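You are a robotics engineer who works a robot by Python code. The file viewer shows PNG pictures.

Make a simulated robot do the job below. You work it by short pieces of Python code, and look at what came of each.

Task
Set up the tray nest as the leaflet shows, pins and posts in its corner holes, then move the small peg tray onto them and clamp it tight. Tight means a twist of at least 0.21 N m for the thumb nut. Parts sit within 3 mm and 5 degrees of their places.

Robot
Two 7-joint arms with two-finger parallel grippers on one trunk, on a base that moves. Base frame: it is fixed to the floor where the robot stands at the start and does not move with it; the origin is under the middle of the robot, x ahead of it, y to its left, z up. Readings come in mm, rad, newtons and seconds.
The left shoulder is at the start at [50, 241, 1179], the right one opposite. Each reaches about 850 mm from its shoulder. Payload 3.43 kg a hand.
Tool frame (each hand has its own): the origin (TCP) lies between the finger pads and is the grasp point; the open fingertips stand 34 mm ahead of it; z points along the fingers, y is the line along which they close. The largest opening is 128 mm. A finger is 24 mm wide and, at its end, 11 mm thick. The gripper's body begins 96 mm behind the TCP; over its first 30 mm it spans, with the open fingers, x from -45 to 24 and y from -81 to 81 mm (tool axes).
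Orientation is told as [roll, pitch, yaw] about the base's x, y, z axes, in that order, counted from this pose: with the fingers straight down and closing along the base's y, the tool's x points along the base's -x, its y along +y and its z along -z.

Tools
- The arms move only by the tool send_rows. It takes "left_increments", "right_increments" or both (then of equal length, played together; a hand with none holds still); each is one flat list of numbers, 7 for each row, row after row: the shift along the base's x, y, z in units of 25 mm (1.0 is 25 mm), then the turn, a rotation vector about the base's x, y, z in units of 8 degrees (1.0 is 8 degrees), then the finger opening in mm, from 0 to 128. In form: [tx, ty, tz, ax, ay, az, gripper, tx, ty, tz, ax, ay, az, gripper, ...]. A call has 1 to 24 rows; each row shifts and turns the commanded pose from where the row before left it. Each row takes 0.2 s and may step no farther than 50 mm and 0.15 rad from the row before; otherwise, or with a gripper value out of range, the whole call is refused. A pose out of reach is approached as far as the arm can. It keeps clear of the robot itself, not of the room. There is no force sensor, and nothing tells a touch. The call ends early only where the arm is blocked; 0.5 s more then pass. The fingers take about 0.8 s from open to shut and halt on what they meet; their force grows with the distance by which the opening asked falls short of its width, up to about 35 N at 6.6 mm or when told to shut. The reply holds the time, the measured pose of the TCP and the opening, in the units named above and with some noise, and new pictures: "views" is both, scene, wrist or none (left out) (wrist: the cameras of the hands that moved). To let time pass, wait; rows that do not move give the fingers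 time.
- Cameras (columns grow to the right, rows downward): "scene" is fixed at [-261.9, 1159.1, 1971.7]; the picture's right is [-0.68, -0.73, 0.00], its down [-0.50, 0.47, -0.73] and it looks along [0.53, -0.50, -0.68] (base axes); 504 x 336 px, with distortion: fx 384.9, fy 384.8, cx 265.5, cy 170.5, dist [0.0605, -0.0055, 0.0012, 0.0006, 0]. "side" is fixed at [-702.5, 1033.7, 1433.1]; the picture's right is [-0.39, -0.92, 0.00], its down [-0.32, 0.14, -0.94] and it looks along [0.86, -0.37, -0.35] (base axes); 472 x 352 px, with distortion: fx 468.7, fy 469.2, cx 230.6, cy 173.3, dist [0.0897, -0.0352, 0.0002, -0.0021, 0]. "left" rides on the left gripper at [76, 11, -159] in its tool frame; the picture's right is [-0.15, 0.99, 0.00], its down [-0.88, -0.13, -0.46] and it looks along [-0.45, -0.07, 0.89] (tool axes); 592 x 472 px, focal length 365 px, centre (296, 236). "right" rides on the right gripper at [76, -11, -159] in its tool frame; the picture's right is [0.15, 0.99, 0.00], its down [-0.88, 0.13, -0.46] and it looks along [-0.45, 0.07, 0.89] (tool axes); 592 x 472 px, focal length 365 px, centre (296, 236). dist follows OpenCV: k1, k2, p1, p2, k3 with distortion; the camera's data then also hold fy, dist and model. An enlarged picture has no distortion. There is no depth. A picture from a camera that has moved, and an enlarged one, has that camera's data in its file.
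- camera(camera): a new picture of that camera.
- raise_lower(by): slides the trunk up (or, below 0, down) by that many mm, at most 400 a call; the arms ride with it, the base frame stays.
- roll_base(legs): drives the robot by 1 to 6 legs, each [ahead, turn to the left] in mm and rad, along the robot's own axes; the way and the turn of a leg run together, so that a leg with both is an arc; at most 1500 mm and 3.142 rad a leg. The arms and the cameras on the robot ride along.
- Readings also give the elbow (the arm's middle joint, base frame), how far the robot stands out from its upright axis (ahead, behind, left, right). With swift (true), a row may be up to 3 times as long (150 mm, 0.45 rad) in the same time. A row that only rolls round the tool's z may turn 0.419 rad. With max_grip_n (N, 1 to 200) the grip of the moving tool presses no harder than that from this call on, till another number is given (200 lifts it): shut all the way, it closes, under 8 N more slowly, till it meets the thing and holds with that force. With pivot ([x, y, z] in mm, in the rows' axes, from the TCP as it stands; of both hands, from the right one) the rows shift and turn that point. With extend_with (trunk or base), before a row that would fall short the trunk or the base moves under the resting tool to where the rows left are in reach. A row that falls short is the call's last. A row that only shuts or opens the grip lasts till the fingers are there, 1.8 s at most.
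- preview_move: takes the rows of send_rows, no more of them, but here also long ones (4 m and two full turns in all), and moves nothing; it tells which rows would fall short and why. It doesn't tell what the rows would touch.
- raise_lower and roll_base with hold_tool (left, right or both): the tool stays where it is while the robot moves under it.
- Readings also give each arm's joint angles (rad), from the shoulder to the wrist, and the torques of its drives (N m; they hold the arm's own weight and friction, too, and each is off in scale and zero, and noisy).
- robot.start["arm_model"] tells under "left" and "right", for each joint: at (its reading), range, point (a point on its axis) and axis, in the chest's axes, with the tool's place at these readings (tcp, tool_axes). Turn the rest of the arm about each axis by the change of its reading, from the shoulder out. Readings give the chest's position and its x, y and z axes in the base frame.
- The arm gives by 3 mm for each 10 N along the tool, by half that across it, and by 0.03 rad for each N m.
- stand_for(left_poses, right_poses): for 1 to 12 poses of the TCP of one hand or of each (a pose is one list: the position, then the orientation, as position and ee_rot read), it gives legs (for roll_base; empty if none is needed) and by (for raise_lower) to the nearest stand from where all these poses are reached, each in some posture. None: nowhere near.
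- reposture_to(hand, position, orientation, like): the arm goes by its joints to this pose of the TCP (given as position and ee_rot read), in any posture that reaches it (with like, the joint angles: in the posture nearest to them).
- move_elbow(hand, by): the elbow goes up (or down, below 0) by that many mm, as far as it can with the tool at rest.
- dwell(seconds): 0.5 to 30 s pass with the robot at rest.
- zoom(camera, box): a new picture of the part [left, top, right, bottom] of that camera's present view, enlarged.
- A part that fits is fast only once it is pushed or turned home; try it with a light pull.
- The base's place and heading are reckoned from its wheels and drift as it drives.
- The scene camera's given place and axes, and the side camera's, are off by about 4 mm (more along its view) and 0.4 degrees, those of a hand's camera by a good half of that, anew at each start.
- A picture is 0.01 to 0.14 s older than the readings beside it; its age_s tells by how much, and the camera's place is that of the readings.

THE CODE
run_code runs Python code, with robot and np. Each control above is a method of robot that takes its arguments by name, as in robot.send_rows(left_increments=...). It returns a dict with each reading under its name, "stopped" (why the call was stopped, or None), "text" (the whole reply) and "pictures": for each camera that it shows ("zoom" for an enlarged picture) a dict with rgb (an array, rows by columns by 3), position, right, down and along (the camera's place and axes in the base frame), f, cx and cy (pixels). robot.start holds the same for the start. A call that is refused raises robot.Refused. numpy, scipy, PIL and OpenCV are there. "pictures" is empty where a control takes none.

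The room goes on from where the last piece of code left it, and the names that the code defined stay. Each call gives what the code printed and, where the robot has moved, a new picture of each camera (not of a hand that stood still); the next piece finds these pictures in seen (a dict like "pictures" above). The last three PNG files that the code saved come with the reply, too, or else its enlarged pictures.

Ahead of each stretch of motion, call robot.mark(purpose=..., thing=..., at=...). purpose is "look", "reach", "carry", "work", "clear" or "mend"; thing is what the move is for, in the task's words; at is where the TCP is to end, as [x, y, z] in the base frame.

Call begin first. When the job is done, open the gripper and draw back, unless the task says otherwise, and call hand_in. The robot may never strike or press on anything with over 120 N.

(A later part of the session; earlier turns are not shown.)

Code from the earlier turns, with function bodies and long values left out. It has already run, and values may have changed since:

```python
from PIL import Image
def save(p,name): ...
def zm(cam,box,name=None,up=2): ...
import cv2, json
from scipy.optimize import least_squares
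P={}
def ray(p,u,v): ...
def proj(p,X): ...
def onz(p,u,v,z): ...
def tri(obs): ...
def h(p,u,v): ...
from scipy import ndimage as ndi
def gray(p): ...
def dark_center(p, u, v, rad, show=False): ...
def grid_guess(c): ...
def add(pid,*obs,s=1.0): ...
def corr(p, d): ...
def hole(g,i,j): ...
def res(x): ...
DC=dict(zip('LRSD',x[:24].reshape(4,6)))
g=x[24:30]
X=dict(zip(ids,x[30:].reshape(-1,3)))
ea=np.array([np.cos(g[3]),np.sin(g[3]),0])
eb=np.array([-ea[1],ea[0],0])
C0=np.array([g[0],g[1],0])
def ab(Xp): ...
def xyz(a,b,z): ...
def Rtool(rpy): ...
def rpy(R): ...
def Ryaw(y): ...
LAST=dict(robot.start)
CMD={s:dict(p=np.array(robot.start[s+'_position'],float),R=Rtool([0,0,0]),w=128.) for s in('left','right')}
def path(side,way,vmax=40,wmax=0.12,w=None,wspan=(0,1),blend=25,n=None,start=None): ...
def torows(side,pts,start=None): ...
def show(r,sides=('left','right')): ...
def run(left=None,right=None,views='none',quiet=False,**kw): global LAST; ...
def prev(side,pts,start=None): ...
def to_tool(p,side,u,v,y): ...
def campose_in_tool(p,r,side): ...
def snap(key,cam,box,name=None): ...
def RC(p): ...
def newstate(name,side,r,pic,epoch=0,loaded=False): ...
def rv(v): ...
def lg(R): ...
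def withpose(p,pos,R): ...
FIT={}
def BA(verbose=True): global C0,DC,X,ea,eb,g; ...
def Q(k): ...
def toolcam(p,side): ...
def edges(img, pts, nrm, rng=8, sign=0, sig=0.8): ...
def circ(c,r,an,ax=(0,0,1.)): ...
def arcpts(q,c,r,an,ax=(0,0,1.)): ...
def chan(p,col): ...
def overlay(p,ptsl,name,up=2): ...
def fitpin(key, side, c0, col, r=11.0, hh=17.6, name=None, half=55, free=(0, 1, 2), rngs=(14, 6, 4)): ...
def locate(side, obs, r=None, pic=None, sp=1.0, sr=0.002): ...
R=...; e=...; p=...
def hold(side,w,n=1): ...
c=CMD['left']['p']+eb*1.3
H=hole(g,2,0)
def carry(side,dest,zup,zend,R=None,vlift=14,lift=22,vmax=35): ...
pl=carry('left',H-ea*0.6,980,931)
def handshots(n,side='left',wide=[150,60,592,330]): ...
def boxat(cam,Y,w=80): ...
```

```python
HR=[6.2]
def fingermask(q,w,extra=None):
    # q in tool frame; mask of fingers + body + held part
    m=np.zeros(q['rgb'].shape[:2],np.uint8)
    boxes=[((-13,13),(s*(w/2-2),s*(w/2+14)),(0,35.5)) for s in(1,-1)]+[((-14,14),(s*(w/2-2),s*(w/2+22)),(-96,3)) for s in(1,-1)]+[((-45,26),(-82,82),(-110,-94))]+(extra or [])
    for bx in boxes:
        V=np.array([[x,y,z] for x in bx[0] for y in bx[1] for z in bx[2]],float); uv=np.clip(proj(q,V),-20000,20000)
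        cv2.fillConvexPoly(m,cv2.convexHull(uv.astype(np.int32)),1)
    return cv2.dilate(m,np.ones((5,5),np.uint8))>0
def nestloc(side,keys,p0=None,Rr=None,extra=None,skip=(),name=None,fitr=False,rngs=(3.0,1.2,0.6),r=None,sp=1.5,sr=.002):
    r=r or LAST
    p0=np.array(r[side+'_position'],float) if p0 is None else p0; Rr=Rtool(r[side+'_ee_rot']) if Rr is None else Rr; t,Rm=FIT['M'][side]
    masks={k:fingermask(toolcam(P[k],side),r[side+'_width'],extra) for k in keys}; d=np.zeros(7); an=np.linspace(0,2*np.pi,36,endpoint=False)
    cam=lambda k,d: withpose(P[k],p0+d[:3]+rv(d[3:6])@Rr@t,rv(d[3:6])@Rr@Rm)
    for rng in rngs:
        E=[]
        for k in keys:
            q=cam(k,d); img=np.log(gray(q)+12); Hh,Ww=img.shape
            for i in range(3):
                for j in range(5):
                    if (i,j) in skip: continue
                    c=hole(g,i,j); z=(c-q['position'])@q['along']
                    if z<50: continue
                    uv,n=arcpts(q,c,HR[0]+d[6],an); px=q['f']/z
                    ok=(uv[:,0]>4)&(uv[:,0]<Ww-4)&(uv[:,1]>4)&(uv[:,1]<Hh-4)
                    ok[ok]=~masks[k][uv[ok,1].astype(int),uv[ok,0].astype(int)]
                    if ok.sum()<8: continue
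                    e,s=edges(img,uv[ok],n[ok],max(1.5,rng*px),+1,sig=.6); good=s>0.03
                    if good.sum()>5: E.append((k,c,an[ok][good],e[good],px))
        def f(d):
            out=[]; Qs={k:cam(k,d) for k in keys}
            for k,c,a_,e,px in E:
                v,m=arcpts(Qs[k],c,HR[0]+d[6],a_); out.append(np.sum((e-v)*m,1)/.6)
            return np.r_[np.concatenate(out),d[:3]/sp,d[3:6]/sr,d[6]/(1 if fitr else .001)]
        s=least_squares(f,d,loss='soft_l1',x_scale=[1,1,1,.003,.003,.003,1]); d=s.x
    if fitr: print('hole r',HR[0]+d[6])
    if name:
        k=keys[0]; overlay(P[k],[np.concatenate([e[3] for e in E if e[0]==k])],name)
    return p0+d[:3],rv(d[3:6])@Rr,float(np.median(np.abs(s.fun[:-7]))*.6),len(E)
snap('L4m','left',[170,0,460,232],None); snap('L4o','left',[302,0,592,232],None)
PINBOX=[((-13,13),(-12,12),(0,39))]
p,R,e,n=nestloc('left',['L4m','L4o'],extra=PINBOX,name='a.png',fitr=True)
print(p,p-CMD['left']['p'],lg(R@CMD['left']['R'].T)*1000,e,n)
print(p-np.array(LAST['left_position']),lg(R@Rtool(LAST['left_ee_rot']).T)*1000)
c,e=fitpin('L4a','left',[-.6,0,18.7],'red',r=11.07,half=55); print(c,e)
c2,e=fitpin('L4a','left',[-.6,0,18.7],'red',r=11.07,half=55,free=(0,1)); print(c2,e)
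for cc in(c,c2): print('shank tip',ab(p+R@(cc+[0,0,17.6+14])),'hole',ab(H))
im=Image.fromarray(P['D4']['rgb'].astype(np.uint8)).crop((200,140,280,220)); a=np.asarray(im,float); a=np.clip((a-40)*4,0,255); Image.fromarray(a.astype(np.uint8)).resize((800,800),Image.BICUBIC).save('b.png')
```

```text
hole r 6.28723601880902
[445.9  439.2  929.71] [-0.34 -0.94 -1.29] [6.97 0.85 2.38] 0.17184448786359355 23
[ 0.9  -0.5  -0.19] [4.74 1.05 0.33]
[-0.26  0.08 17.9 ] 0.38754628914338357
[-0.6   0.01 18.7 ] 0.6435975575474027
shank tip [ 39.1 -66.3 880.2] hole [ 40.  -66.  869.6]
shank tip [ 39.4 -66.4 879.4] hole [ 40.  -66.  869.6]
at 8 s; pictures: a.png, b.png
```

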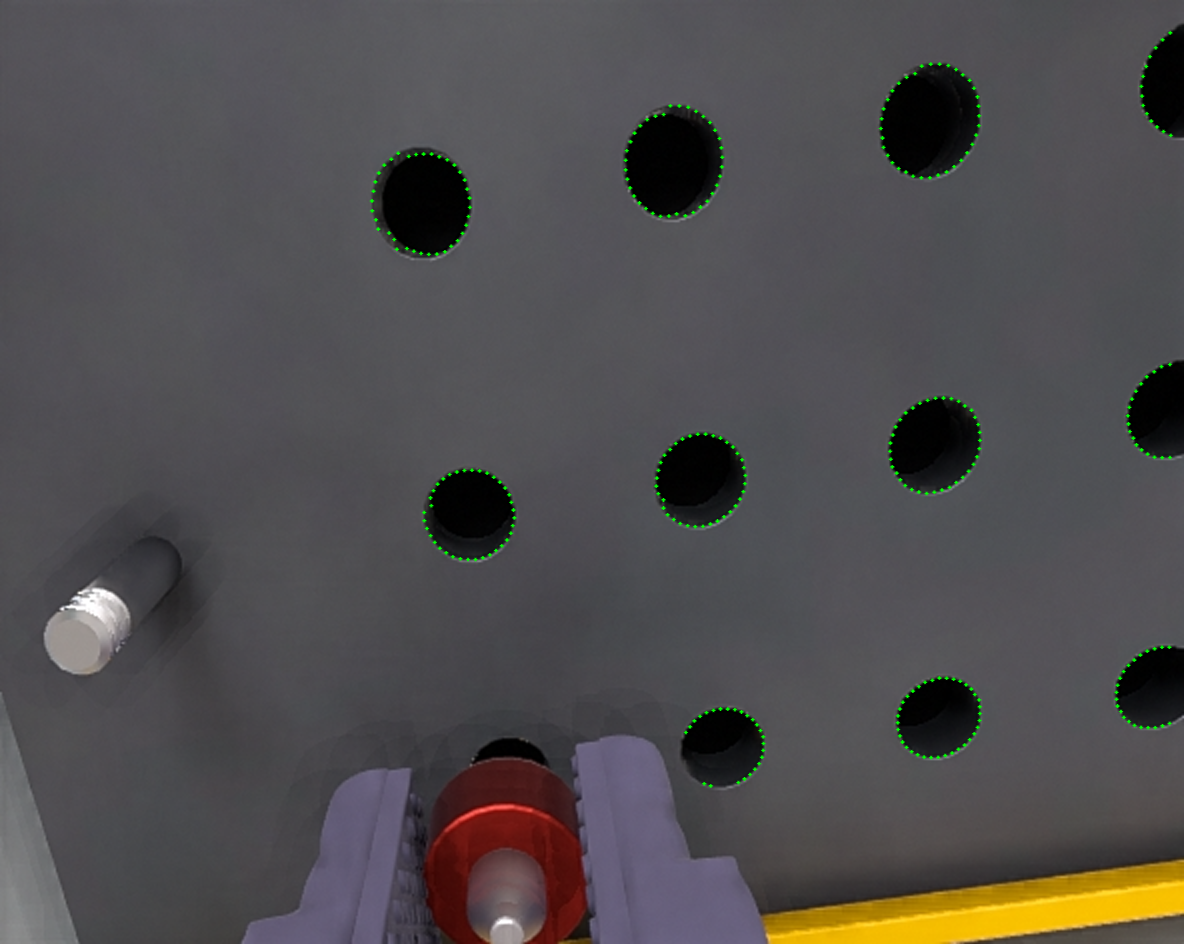

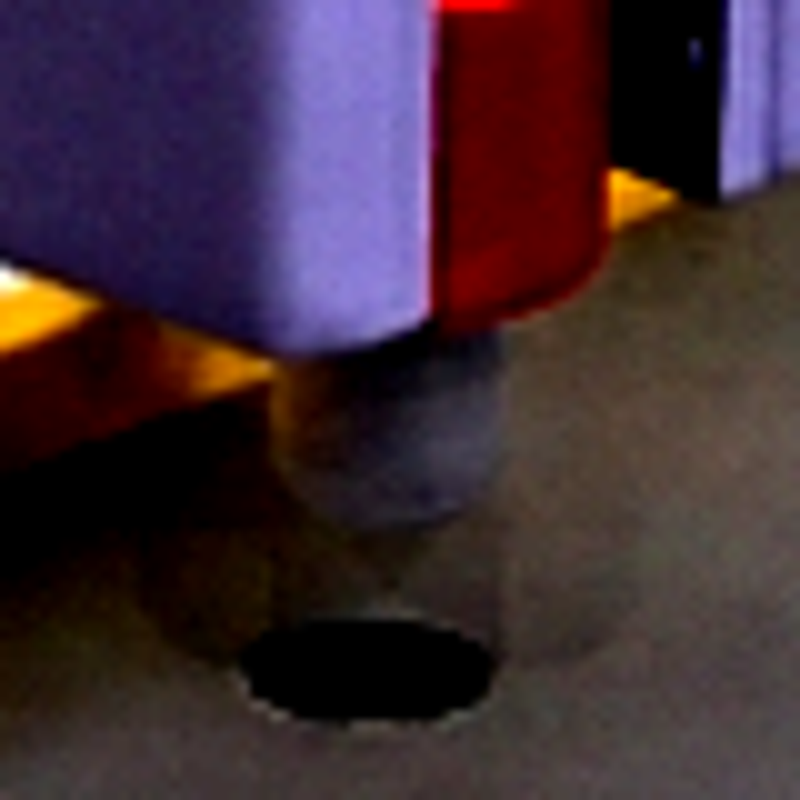

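```python
c0=CMD['left']['p'].copy(); dxy=0.8*ea+0.35*eb
RL=CMD['left']['R']
r=run(left=[(c0+dxy*f+[0,0,-z],RL,11) for f,z in((0.7,2),(1,5.5),(1,9),(1,12),(1,14.5),(1,16))],views='wrist')
handshots('5'); snap('L5m','left',[170,0,460,232],None); snap('L5o','left',[302,0,592,232],None); snap('D5','side',boxat('side',H+[0,0,15]),'b.png')
HR[0]=6.3
p,R,e,n=nestloc('left',['L5m','L5o'],extra=PINBOX)
print(p,p-CMD['left']['p'],lg(R@CMD['left']['R'].T)*1000,e,n)
c,e=fitpin('L5a','left',[-.6,0,18.7],'red',r=11.07,half=55); print(c,e)
print('shank tip',ab(p+R@(c+[0,0,17.6+14])),'hole',ab(H))
```

```text
left t 9.3 pos [446.3, 440.7, 915.2] err [-0.56 -0.06  0.2 ] rot [0.002, -0.001, 0.38] rerr(mrad) [ 2. -0.  2.] w 21.1
   q [-0.829, 2.084, 0.456, 1.644, 1.908, -1.133, 0.696] tau [10.22, 7.54, 5.53, -2.58, -0.02, 0.0, 0.01] elbow [181.6, 507.4, 1272.8] chest [0.5, 0.0, 1178.0]
[446.48 439.95 914.83] [-0.38 -0.81 -0.17] [6.59 0.8  2.61] 0.1743198207682881 21
[-0.2   0.08 17.71] 0.2760500898845615
shank tip [ 39.8 -65.9 865.5] hole [ 40.  -66.  869.6]
at 9 s; pictures: scene, left, side, a.png, b.png
```

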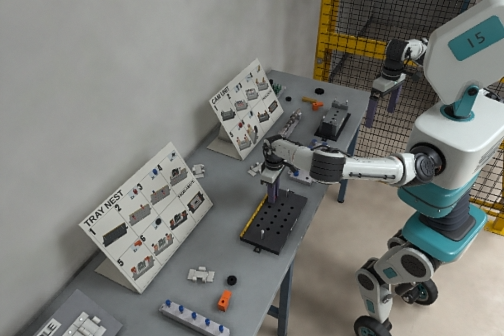

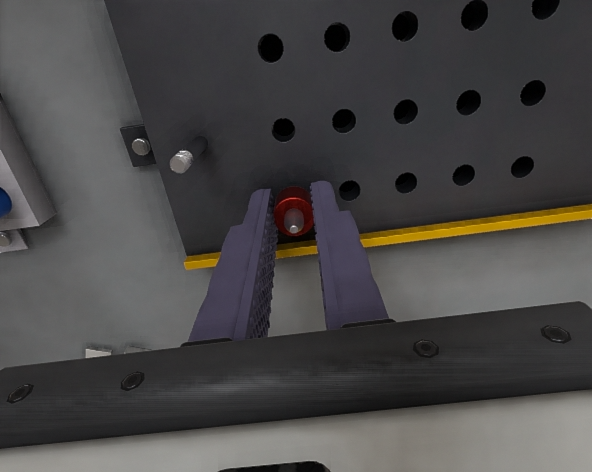

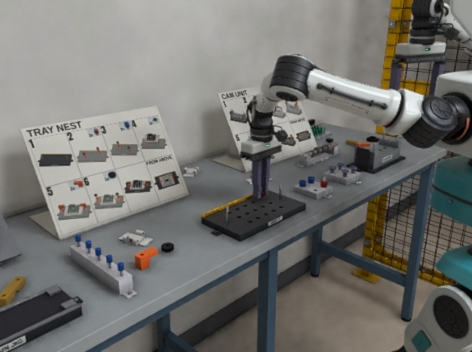

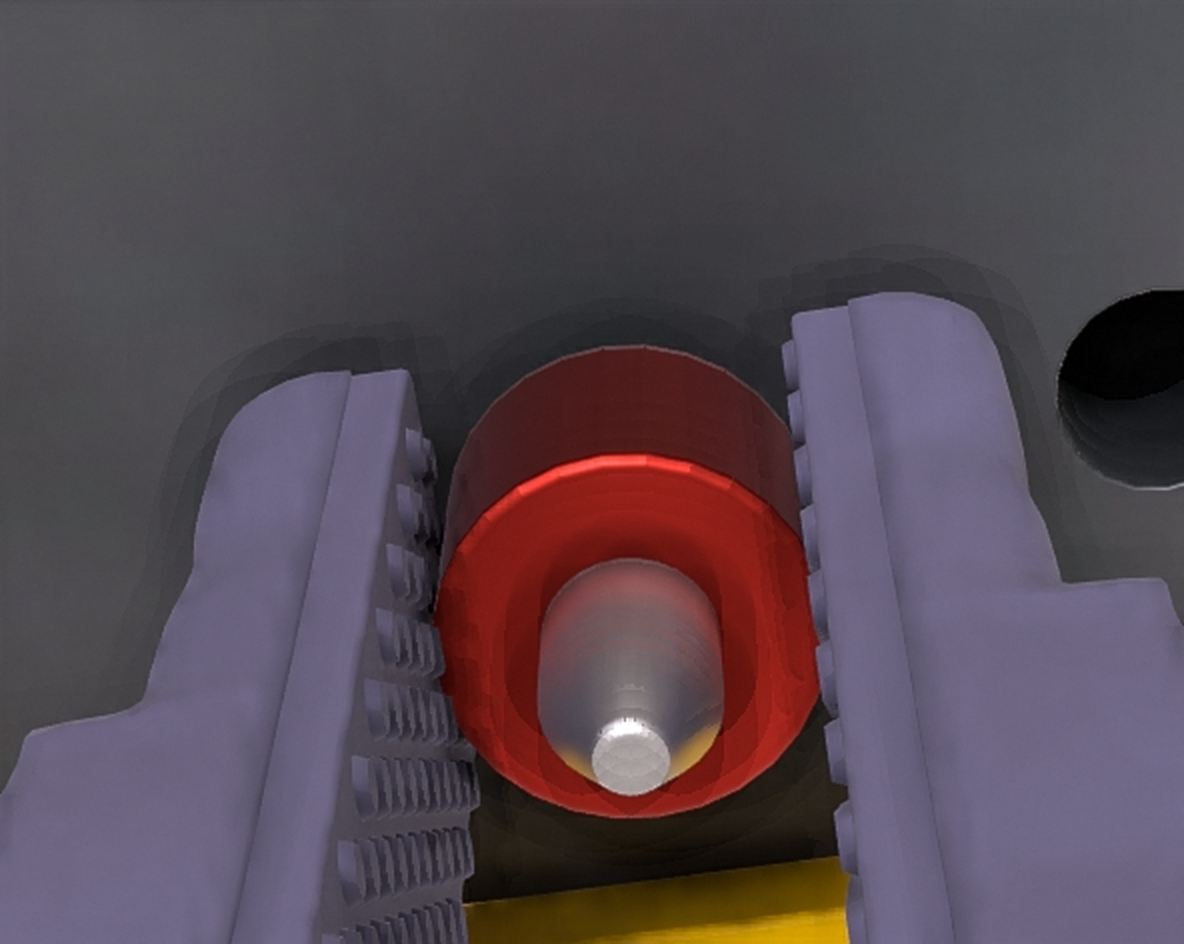

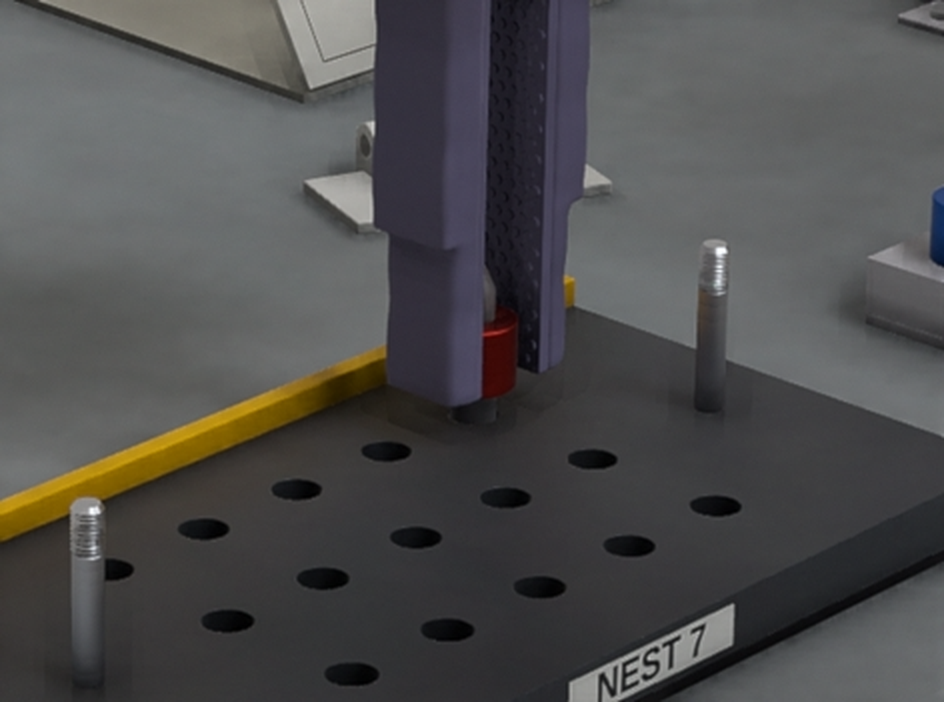

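```python
c0=CMD['left']['p'].copy()
robot.mark(purpose='work',thing='press the first red pin home',at=[float(c0[0]),float(c0[1]),905.5])
r=run(left=[(np.array([c0[0],c0[1],z]),RL,11) for z in(912,908,905,902.8,902)],views='wrist')
def check(n,col='red',side='left',pin=True,H_=None,skip=(),c0=[-.3,0,18]):
    k=handshots(n,side); snap(k+'m',side,[170,0,460,232],None); snap(k+'o',side,[302,0,592,232] if side=='left' else [0,0,290,232],None)
    p,R,e,m=nestloc(side,[k+'m',k+'o',k+'n'],extra=PINBOX,skip=skip)
    print('tool',ab(p),'vs cmd',p-CMD[side]['p'],lg(R@CMD[side]['R'].T)*1000,round(e,2),m)
    c=None
    if pin:
        c,e=fitpin(k+'a',side,c0,col,r=11.07,half=55); print('pin in tool',c,round(e,2),'shoulder',p and 0 if False else np.round([(p+R@(c+[0,0,17.6])-C0)@ea,(p+R@(c+[0,0,17.6])-C0)@eb,(p+R@(c+[0,0,17.6]))[2]],2))
    if H_ is not None: snap('D'+n,'side',boxat('side',H_+[0,0,15]),'b.png')
    return p,R,c
p,R,c=check('6',H_=H)
```

```text
left t 10.5 pos [445.9, 440.6, 906.9] err [-0.96 -0.16  4.9 ] rot [0.004, -0.003, 0.38] rerr(mrad) [ 5. -1.  2.] w 21.1
   q [-0.857, 2.089, 0.457, 1.637, 1.906, -1.108, 0.696] tau [5.99, 6.17, 3.98, -1.64, 0.2, 0.85, -0.05] elbow [180.6, 509.1, 1270.8] chest [-1.1, -0.2, 1177.8]
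tool [ 39.7 -66.6 906. ] vs cmd [-0.07 -1.06  3.96] [ 7.5  -0.5   2.56] 0.17 33
pin in tool [-0.07  0.1  17.47] 0.27 shoulder [ 39.91 -66.28 870.89]
at 11 s; pictures: scene, left, side, a.png, b.png
```

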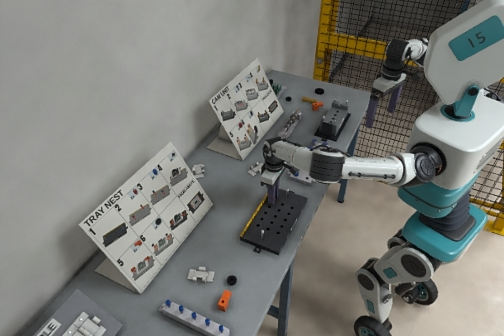

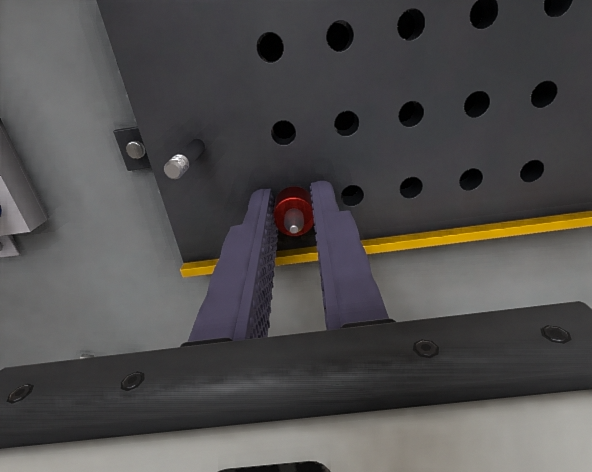

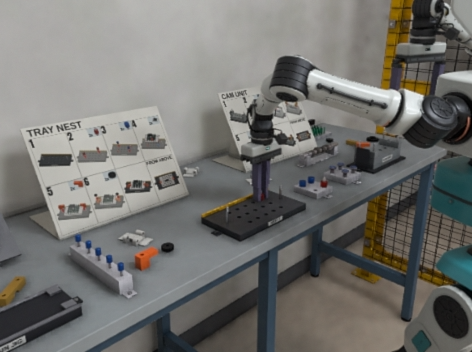

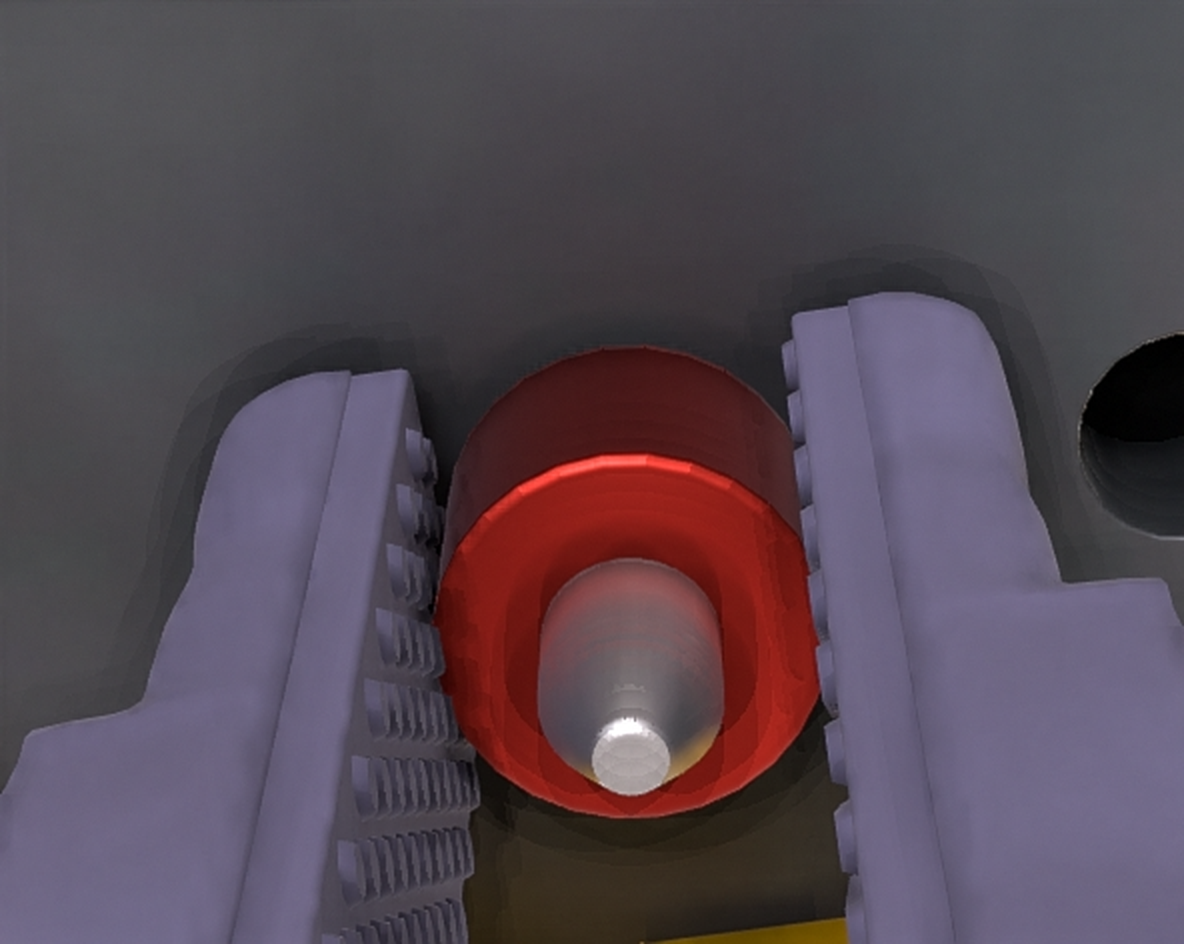

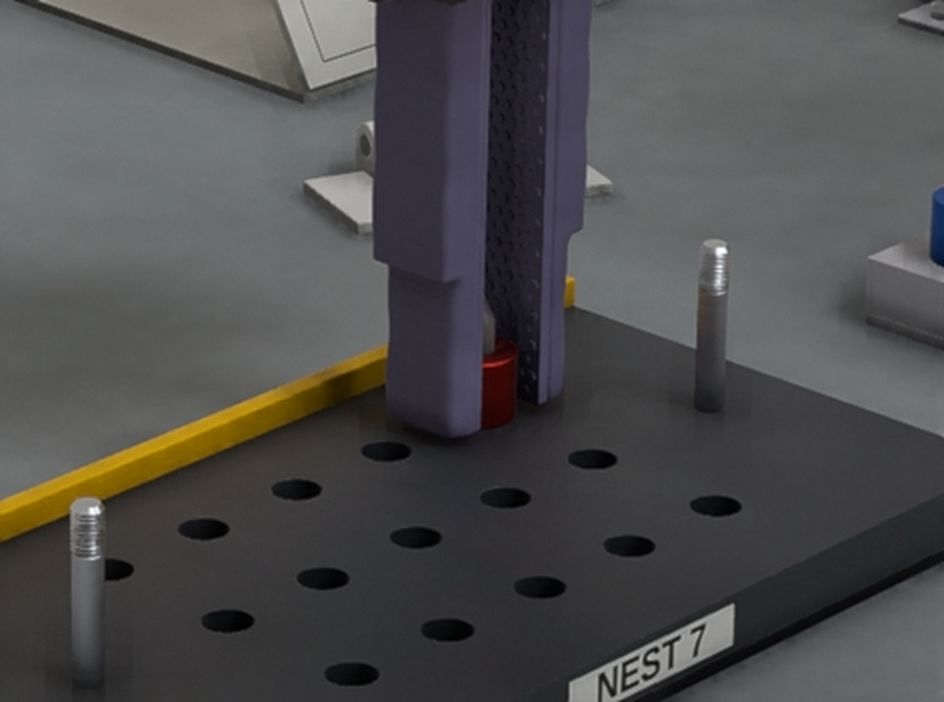

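```python
robot.mark(purpose='work',thing='light pull on the first red pin',at=[float(c0[0]),float(c0[1]),907.])
r=run(left=[(np.array([c0[0],c0[1],z]),RL,11) for z in(905,908,909.5)],views='wrist')
p,R,c=check('7',H_=H)
```

```text
left t 11.6 pos [446.3, 439.6, 908.7] err [-0.56 -1.16 -0.8 ] rot [0.002, -0.001, 0.38] rerr(mrad) [ 2. -0.  2.] w 21.1
   q [-0.845, 2.086, 0.454, 1.642, 1.906, -1.115, 0.696] tau [10.39, 6.33, 5.52, -2.57, 0.06, -0.14, -0.04] elbow [181.1, 505.1, 1273.8] chest [0.1, -0.9, 1177.3]
tool [ 39.8 -66.5 907.8] vs cmd [-0.09 -0.93 -1.72] [6.63 0.33 2.52] 0.18 33
pin in tool [-0.09  0.1  17.51] 0.28 shoulder [ 39.92 -66.17 872.67]
at 12 s; pictures: scene, side, a.png, b.png
```

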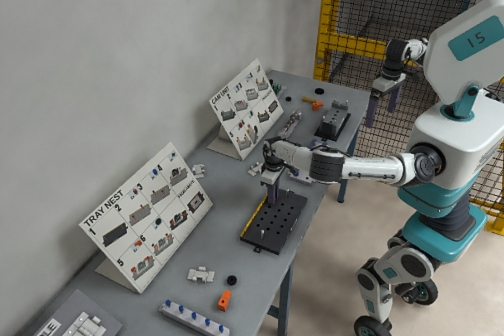

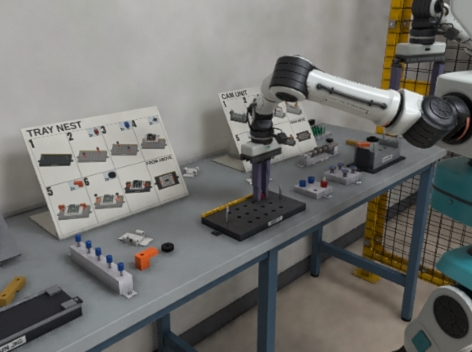

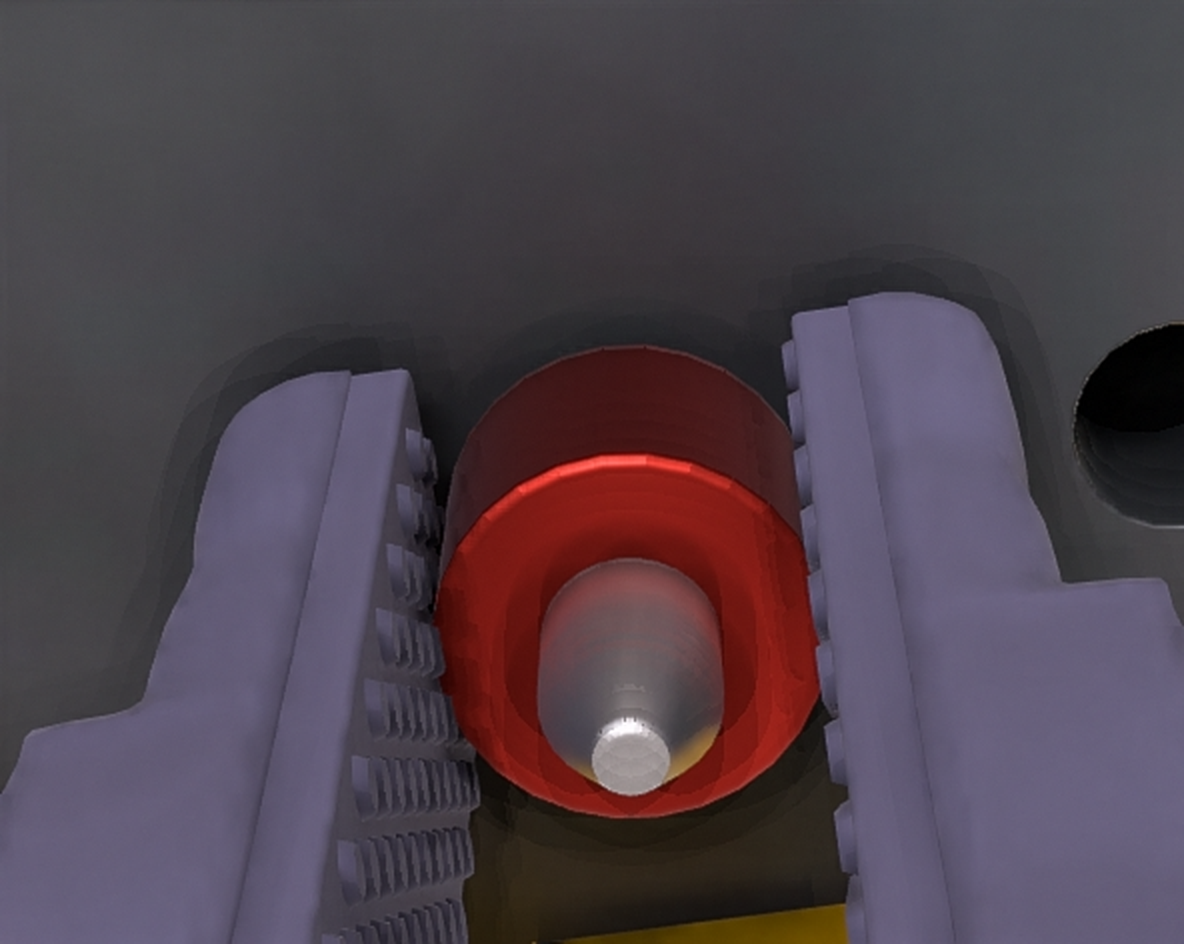

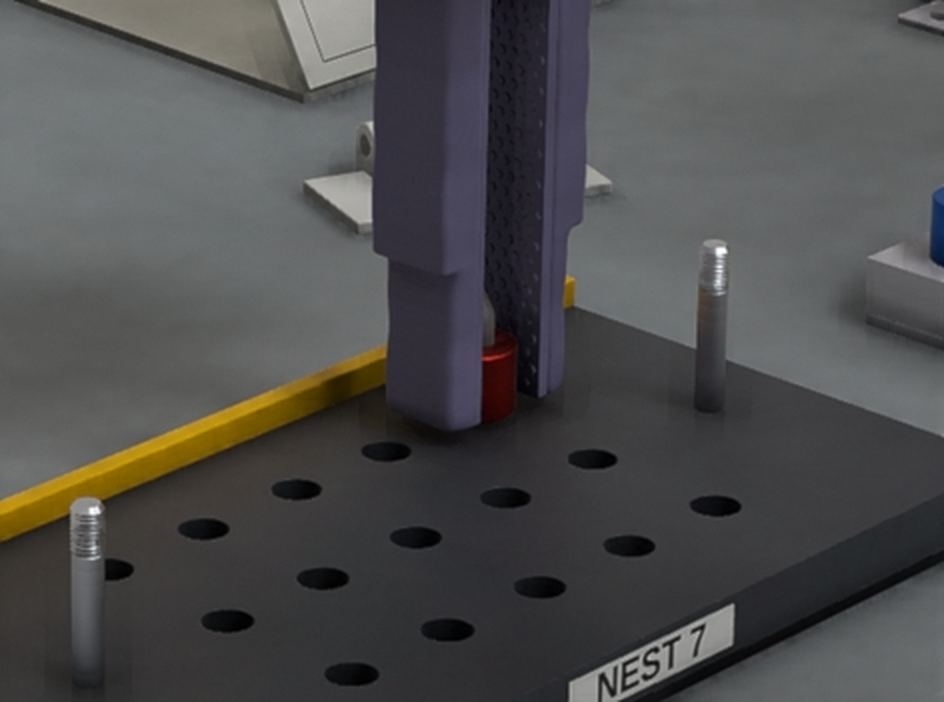

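```python
robot.mark(purpose='work',thing='press the first red pin home',at=[float(c0[0]),float(c0[1]),905.5])
r=run(left=[(np.array([c0[0],c0[1],z]),RL,11) for z in(907,903,900,898.5)],views='wrist')
p,R,c=check('8',H_=H)
```

```text
left t 12.5 pos [445.6, 440.8, 905.9] err [-1.26  0.04  7.4 ] rot [0.004, -0.003, 0.38] rerr(mrad) [ 5. -1.  2.] w 21.1
   q [-0.86, 2.091, 0.457, 1.635, 1.906, -1.107, 0.695] tau [4.2, 6.02, 2.91, -1.19, 0.38, 1.24, -0.02] elbow [185.4, 507.1, 1271.8] chest [-1.1, -1.8, 1178.7]
tool [ 39.6 -66.6 905.9] vs cmd [-0.22 -1.05  7.44] [ 8.48 -0.93  2.3 ] 0.18 33
pin in tool [-0.05  0.11 17.43] 0.27 shoulder [ 39.78 -66.18 870.91]
at 13 s; pictures: scene, side, a.png, b.png
```

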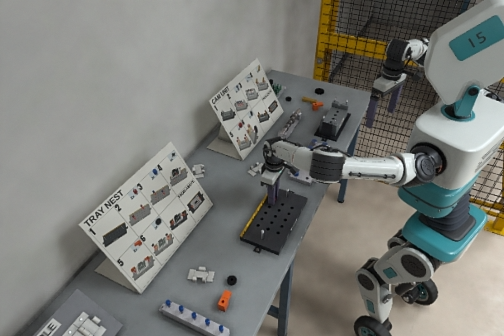

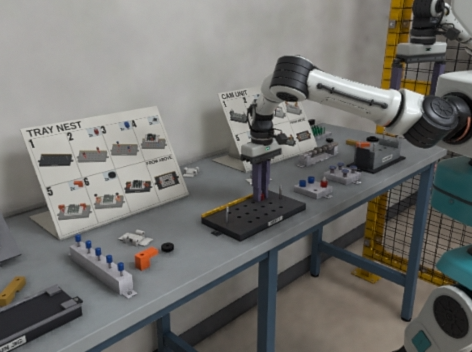

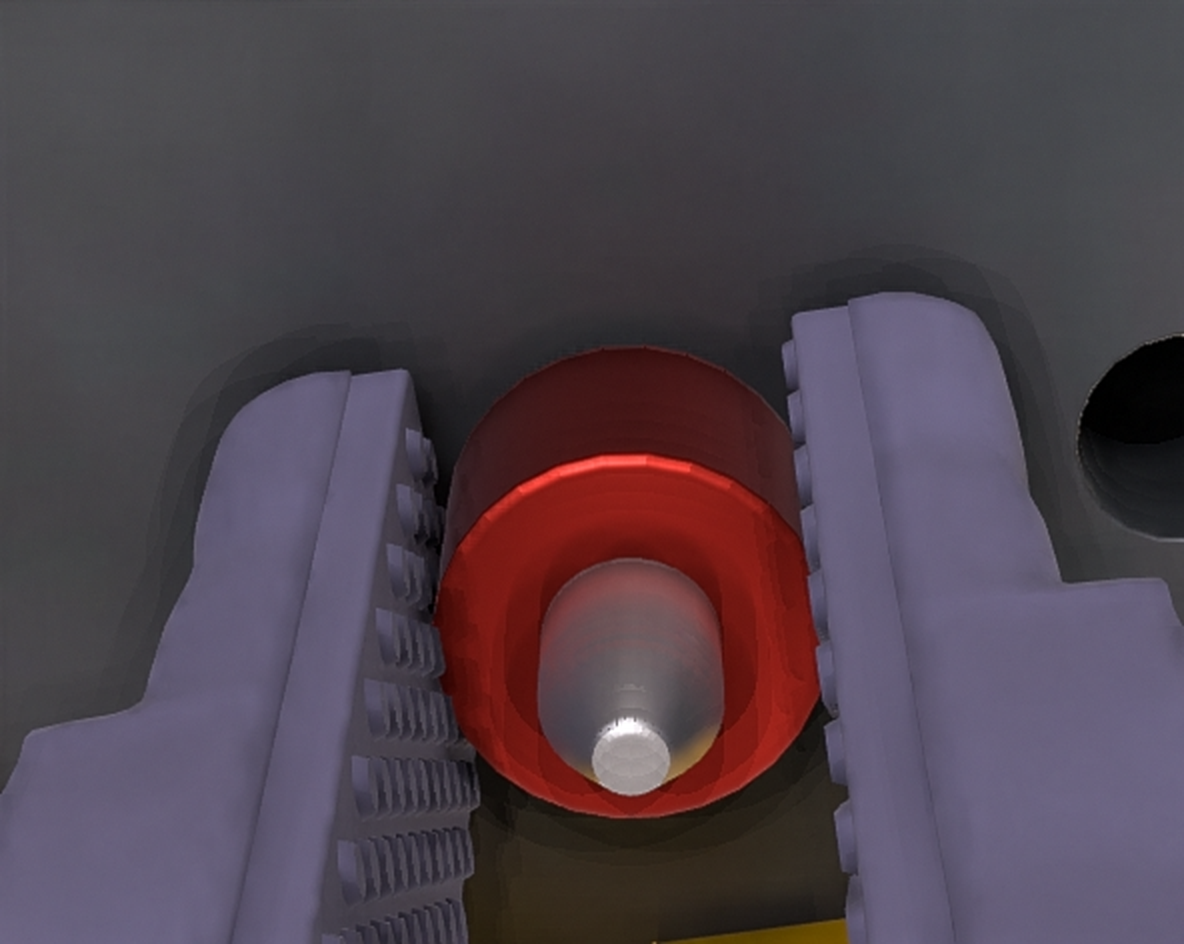

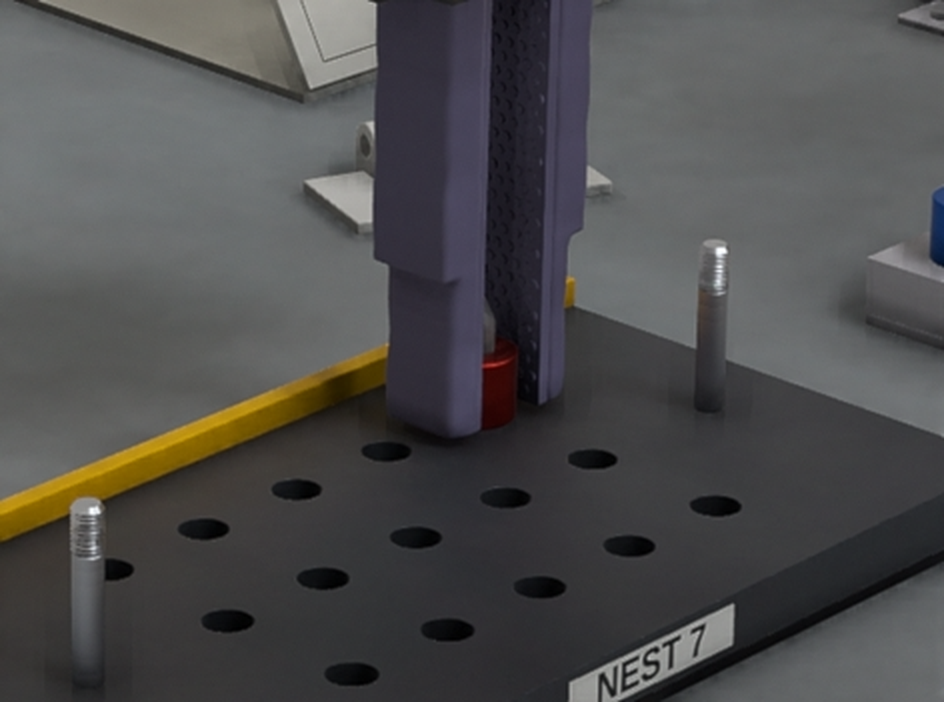

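```python
def release(side,z,w):
    c=CMD[side]['p'].copy(); c[2]=z; R=CMD[side]['R']
    return [((c+CMD[side]['p'])/2,R,CMD[side]['w']),(c,R,CMD[side]['w']),(c,R,w)]
def hop(side,dest,zup,R=None,w=None,vmax=40,slow=25,wspan=(0.2,0.7)):
    c0=CMD[side]['p'].copy(); d=np.array(dest,float)
    pts=path(side,[([c0[0],c0[1],zup],None),([d[0],d[1],zup],R),(d,None)],vmax=vmax,blend=22,w=w,wspan=wspan)
    # soften the last stretch
    q=pts[-2][0]
    if np.linalg.norm(q-d)>8: pts=pts[:-1]+[(d+(q-d)*0.3,pts[-1][1],pts[-1][2]),pts[-1]]
    return pts
robot.mark(purpose='clear',thing='first red pin',at=[float(c0[0]),float(c0[1]),906.5])
r=run(left=release('left',906.5,38))
d=np.array([X['redR'][0],X['redR'][1],907.3])+0.3*ea
robot.mark(purpose='reach',thing='second red pin',at=[float(v) for v in d])
pl=hop('left',d,975); print(np.array([ab(q[0]) for q in pl]))
r=run(left=pl,views='wrist')
handshots('9'); print(fitpin('L9a','left',[0,0,19.3],'red',r=11.07,half=80,rngs=(30,10,4),name='a.png'))
snap('D9','side',boxat('side',H+[0,0,15]),'b.png');
```

```text
left t 13.8 pos [445.6, 440.9, 906.0] err [-1.26  0.14 -0.5 ] rot [0.004, -0.001, 0.38] rerr(mrad) [4. 1. 2.] w 37.8
   q [-0.852, 2.087, 0.454, 1.642, 1.904, -1.11, 0.698] tau [9.74, 7.05, 5.24, -2.21, 0.06, -0.05, 0.0] elbow [179.6, 506.0, 1270.4] chest [-0.5, -0.2, 1177.5]
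[[  40.2  -65.7  918.6]
 [  40.2  -65.7  950.8]
 [  34.9  -81.2  974.6]
 [  22.2 -119.   975. ]
 [   9.3 -157.1  975. ]
 [  -3.6 -195.2  975. ]
 [ -16.5 -233.3  975. ]
 [ -29.3 -271.2  974.7]
 [ -34.7 -287.4  951.6]
 [ -34.7 -287.4  919.4]
 [ -34.7 -287.4  910.9]
 [ -34.7 -287.4  907.3]]
left t 16.5 pos [458.2, 206.1, 906.7] err [-0.62 -0.94 -0.6 ] rot [0.004, -0.001, 0.38] rerr(mrad) [4. 1. 2.] w 37.8
   q [-1.054, 2.566, 0.742, 1.792, 1.939, -1.007, 1.306] tau [12.37, 1.66, 4.99, -2.7, -0.04, 0.04, -0.04] elbow [288.9, 399.5, 1297.7] chest [-0.1, 0.2, 1178.5]
(array([-0.86,  1.69, 19.78]), 0.2996482594686042)
at 17 s; pictures: scene, left, side, a.png, b.png
```

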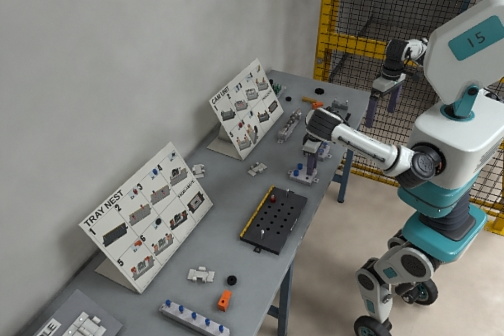

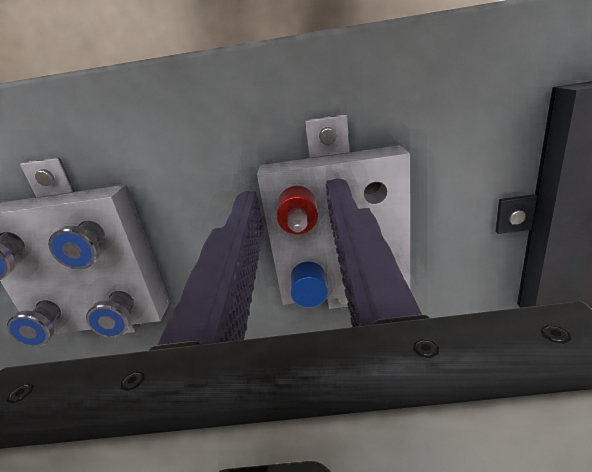

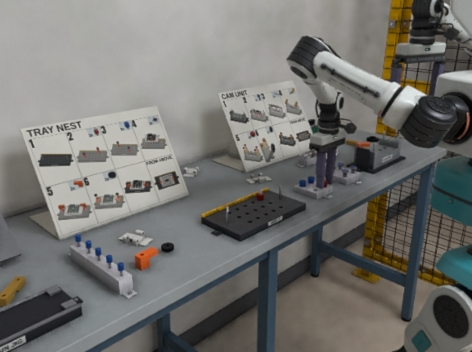

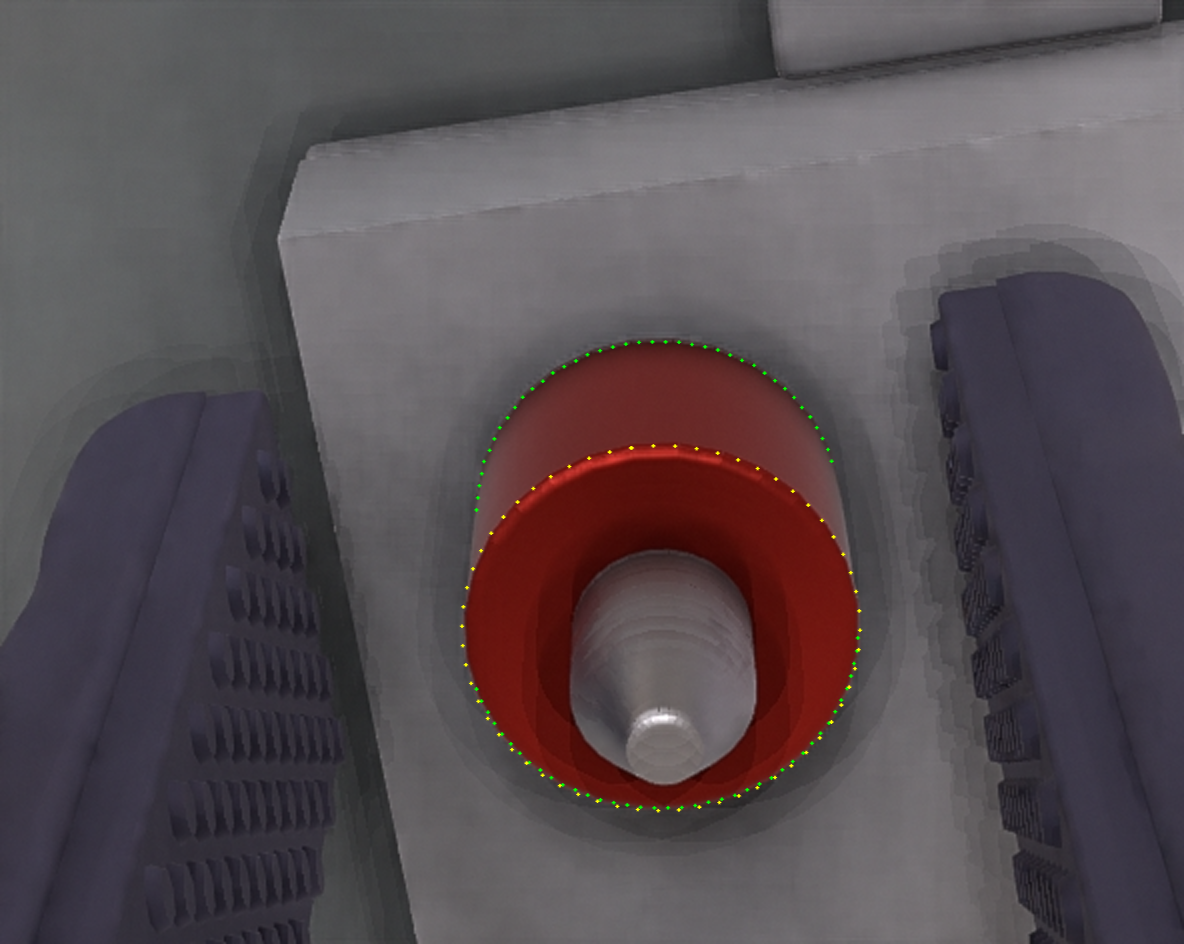

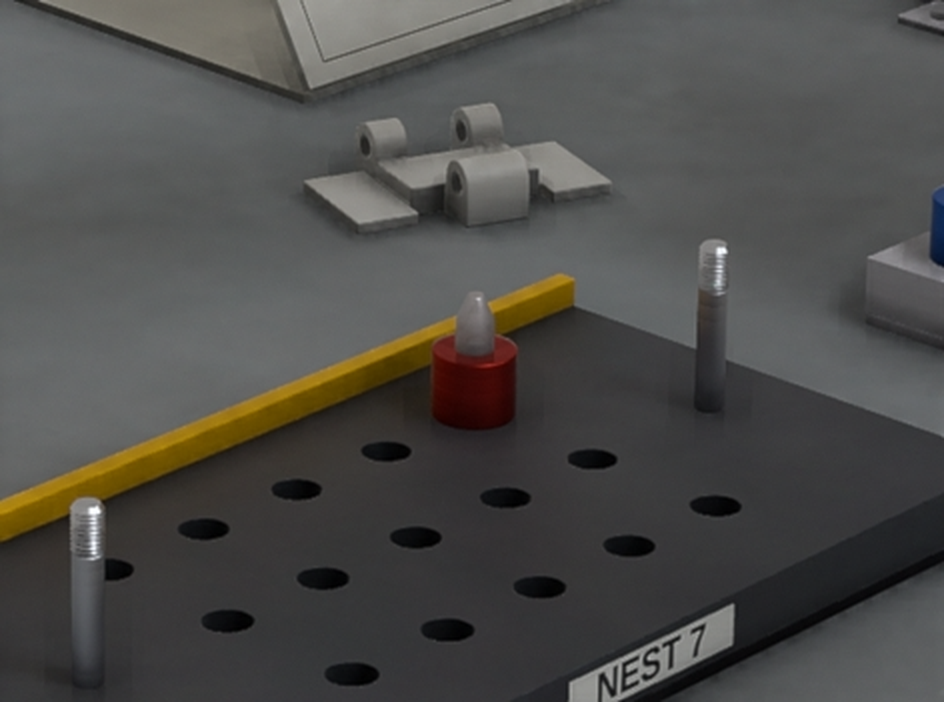

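```python
def closeon(side,shift,w,w1=None):
    c=CMD[side]['p']+shift; R=CMD[side]['R']
    return [(c,R,CMD[side]['w']-4 if w1 is None else w1),(c,R,w),(c,R,w)]
r=run(left=closeon('left',1.4*eb+0.8*ea,11),views='wrist')
handshots('10'); cpin,e=fitpin('L10a','left',[0,0,19.3],'red',r=11.07,half=55,rngs=(25,10,4)); print(cpin,e)
assert 20<r['left_width']<22.5
H=hole(g,0,4)
robot.mark(purpose='carry',thing='second red pin to the front left corner hole',at=[float(H[0]),float(H[1]),906.])
r=run(left=carry('left',H+cpin[0]*ea+0.7*ea+0.4*eb,982,927),views='wrist')
p,R,c=check('11',H_=H,skip=[(2,0)],c0=cpin); print('hole',ab(H))
```

```text
left t 17.4 pos [458.5, 206.5, 905.1] err [-0.55 -2.13 -2.2 ] rot [0.004, -0.001, 0.38] rerr(mrad) [4. 1. 2.] w 20.6
   q [-1.052, 2.562, 0.74, 1.792, 1.937, -1.007, 1.3] tau [12.44, 1.39, 4.84, -2.38, 0.13, -0.05, -0.09] elbow [287.3, 400.9, 1298.7] chest [-0.2, 0.2, 1178.5]
[ 0.44 -0.01 18.84] 0.23159492923404604
left t 21.5 pos [322.8, 534.1, 924.7] err [-1.97 -0.37 -2.3 ] rot [0.004, 0.0, 0.378] rerr(mrad) [4. 1. 0.] w 20.6
   q [-0.452, 1.272, 0.63, 1.843, 1.347, -1.792, 0.471] tau [4.44, 11.73, 6.65, 1.13, 0.06, -0.12, -0.01] elbow [29.2, 541.7, 1101.1] chest [0.6, 0.3, 1180.6]
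tool [-40.   65.9 925.9] vs cmd [-0.86 -0.88 -1.15] [ 1.93 -0.39 -0.2 ] 0.12 8
pin in tool [ 0.59  0.03 18.34] 0.29 shoulder [-40.52  66.   889.91]
hole [-40.   66.  869.6]
at 21 s; pictures: scene, left, side, a.png, b.png
```

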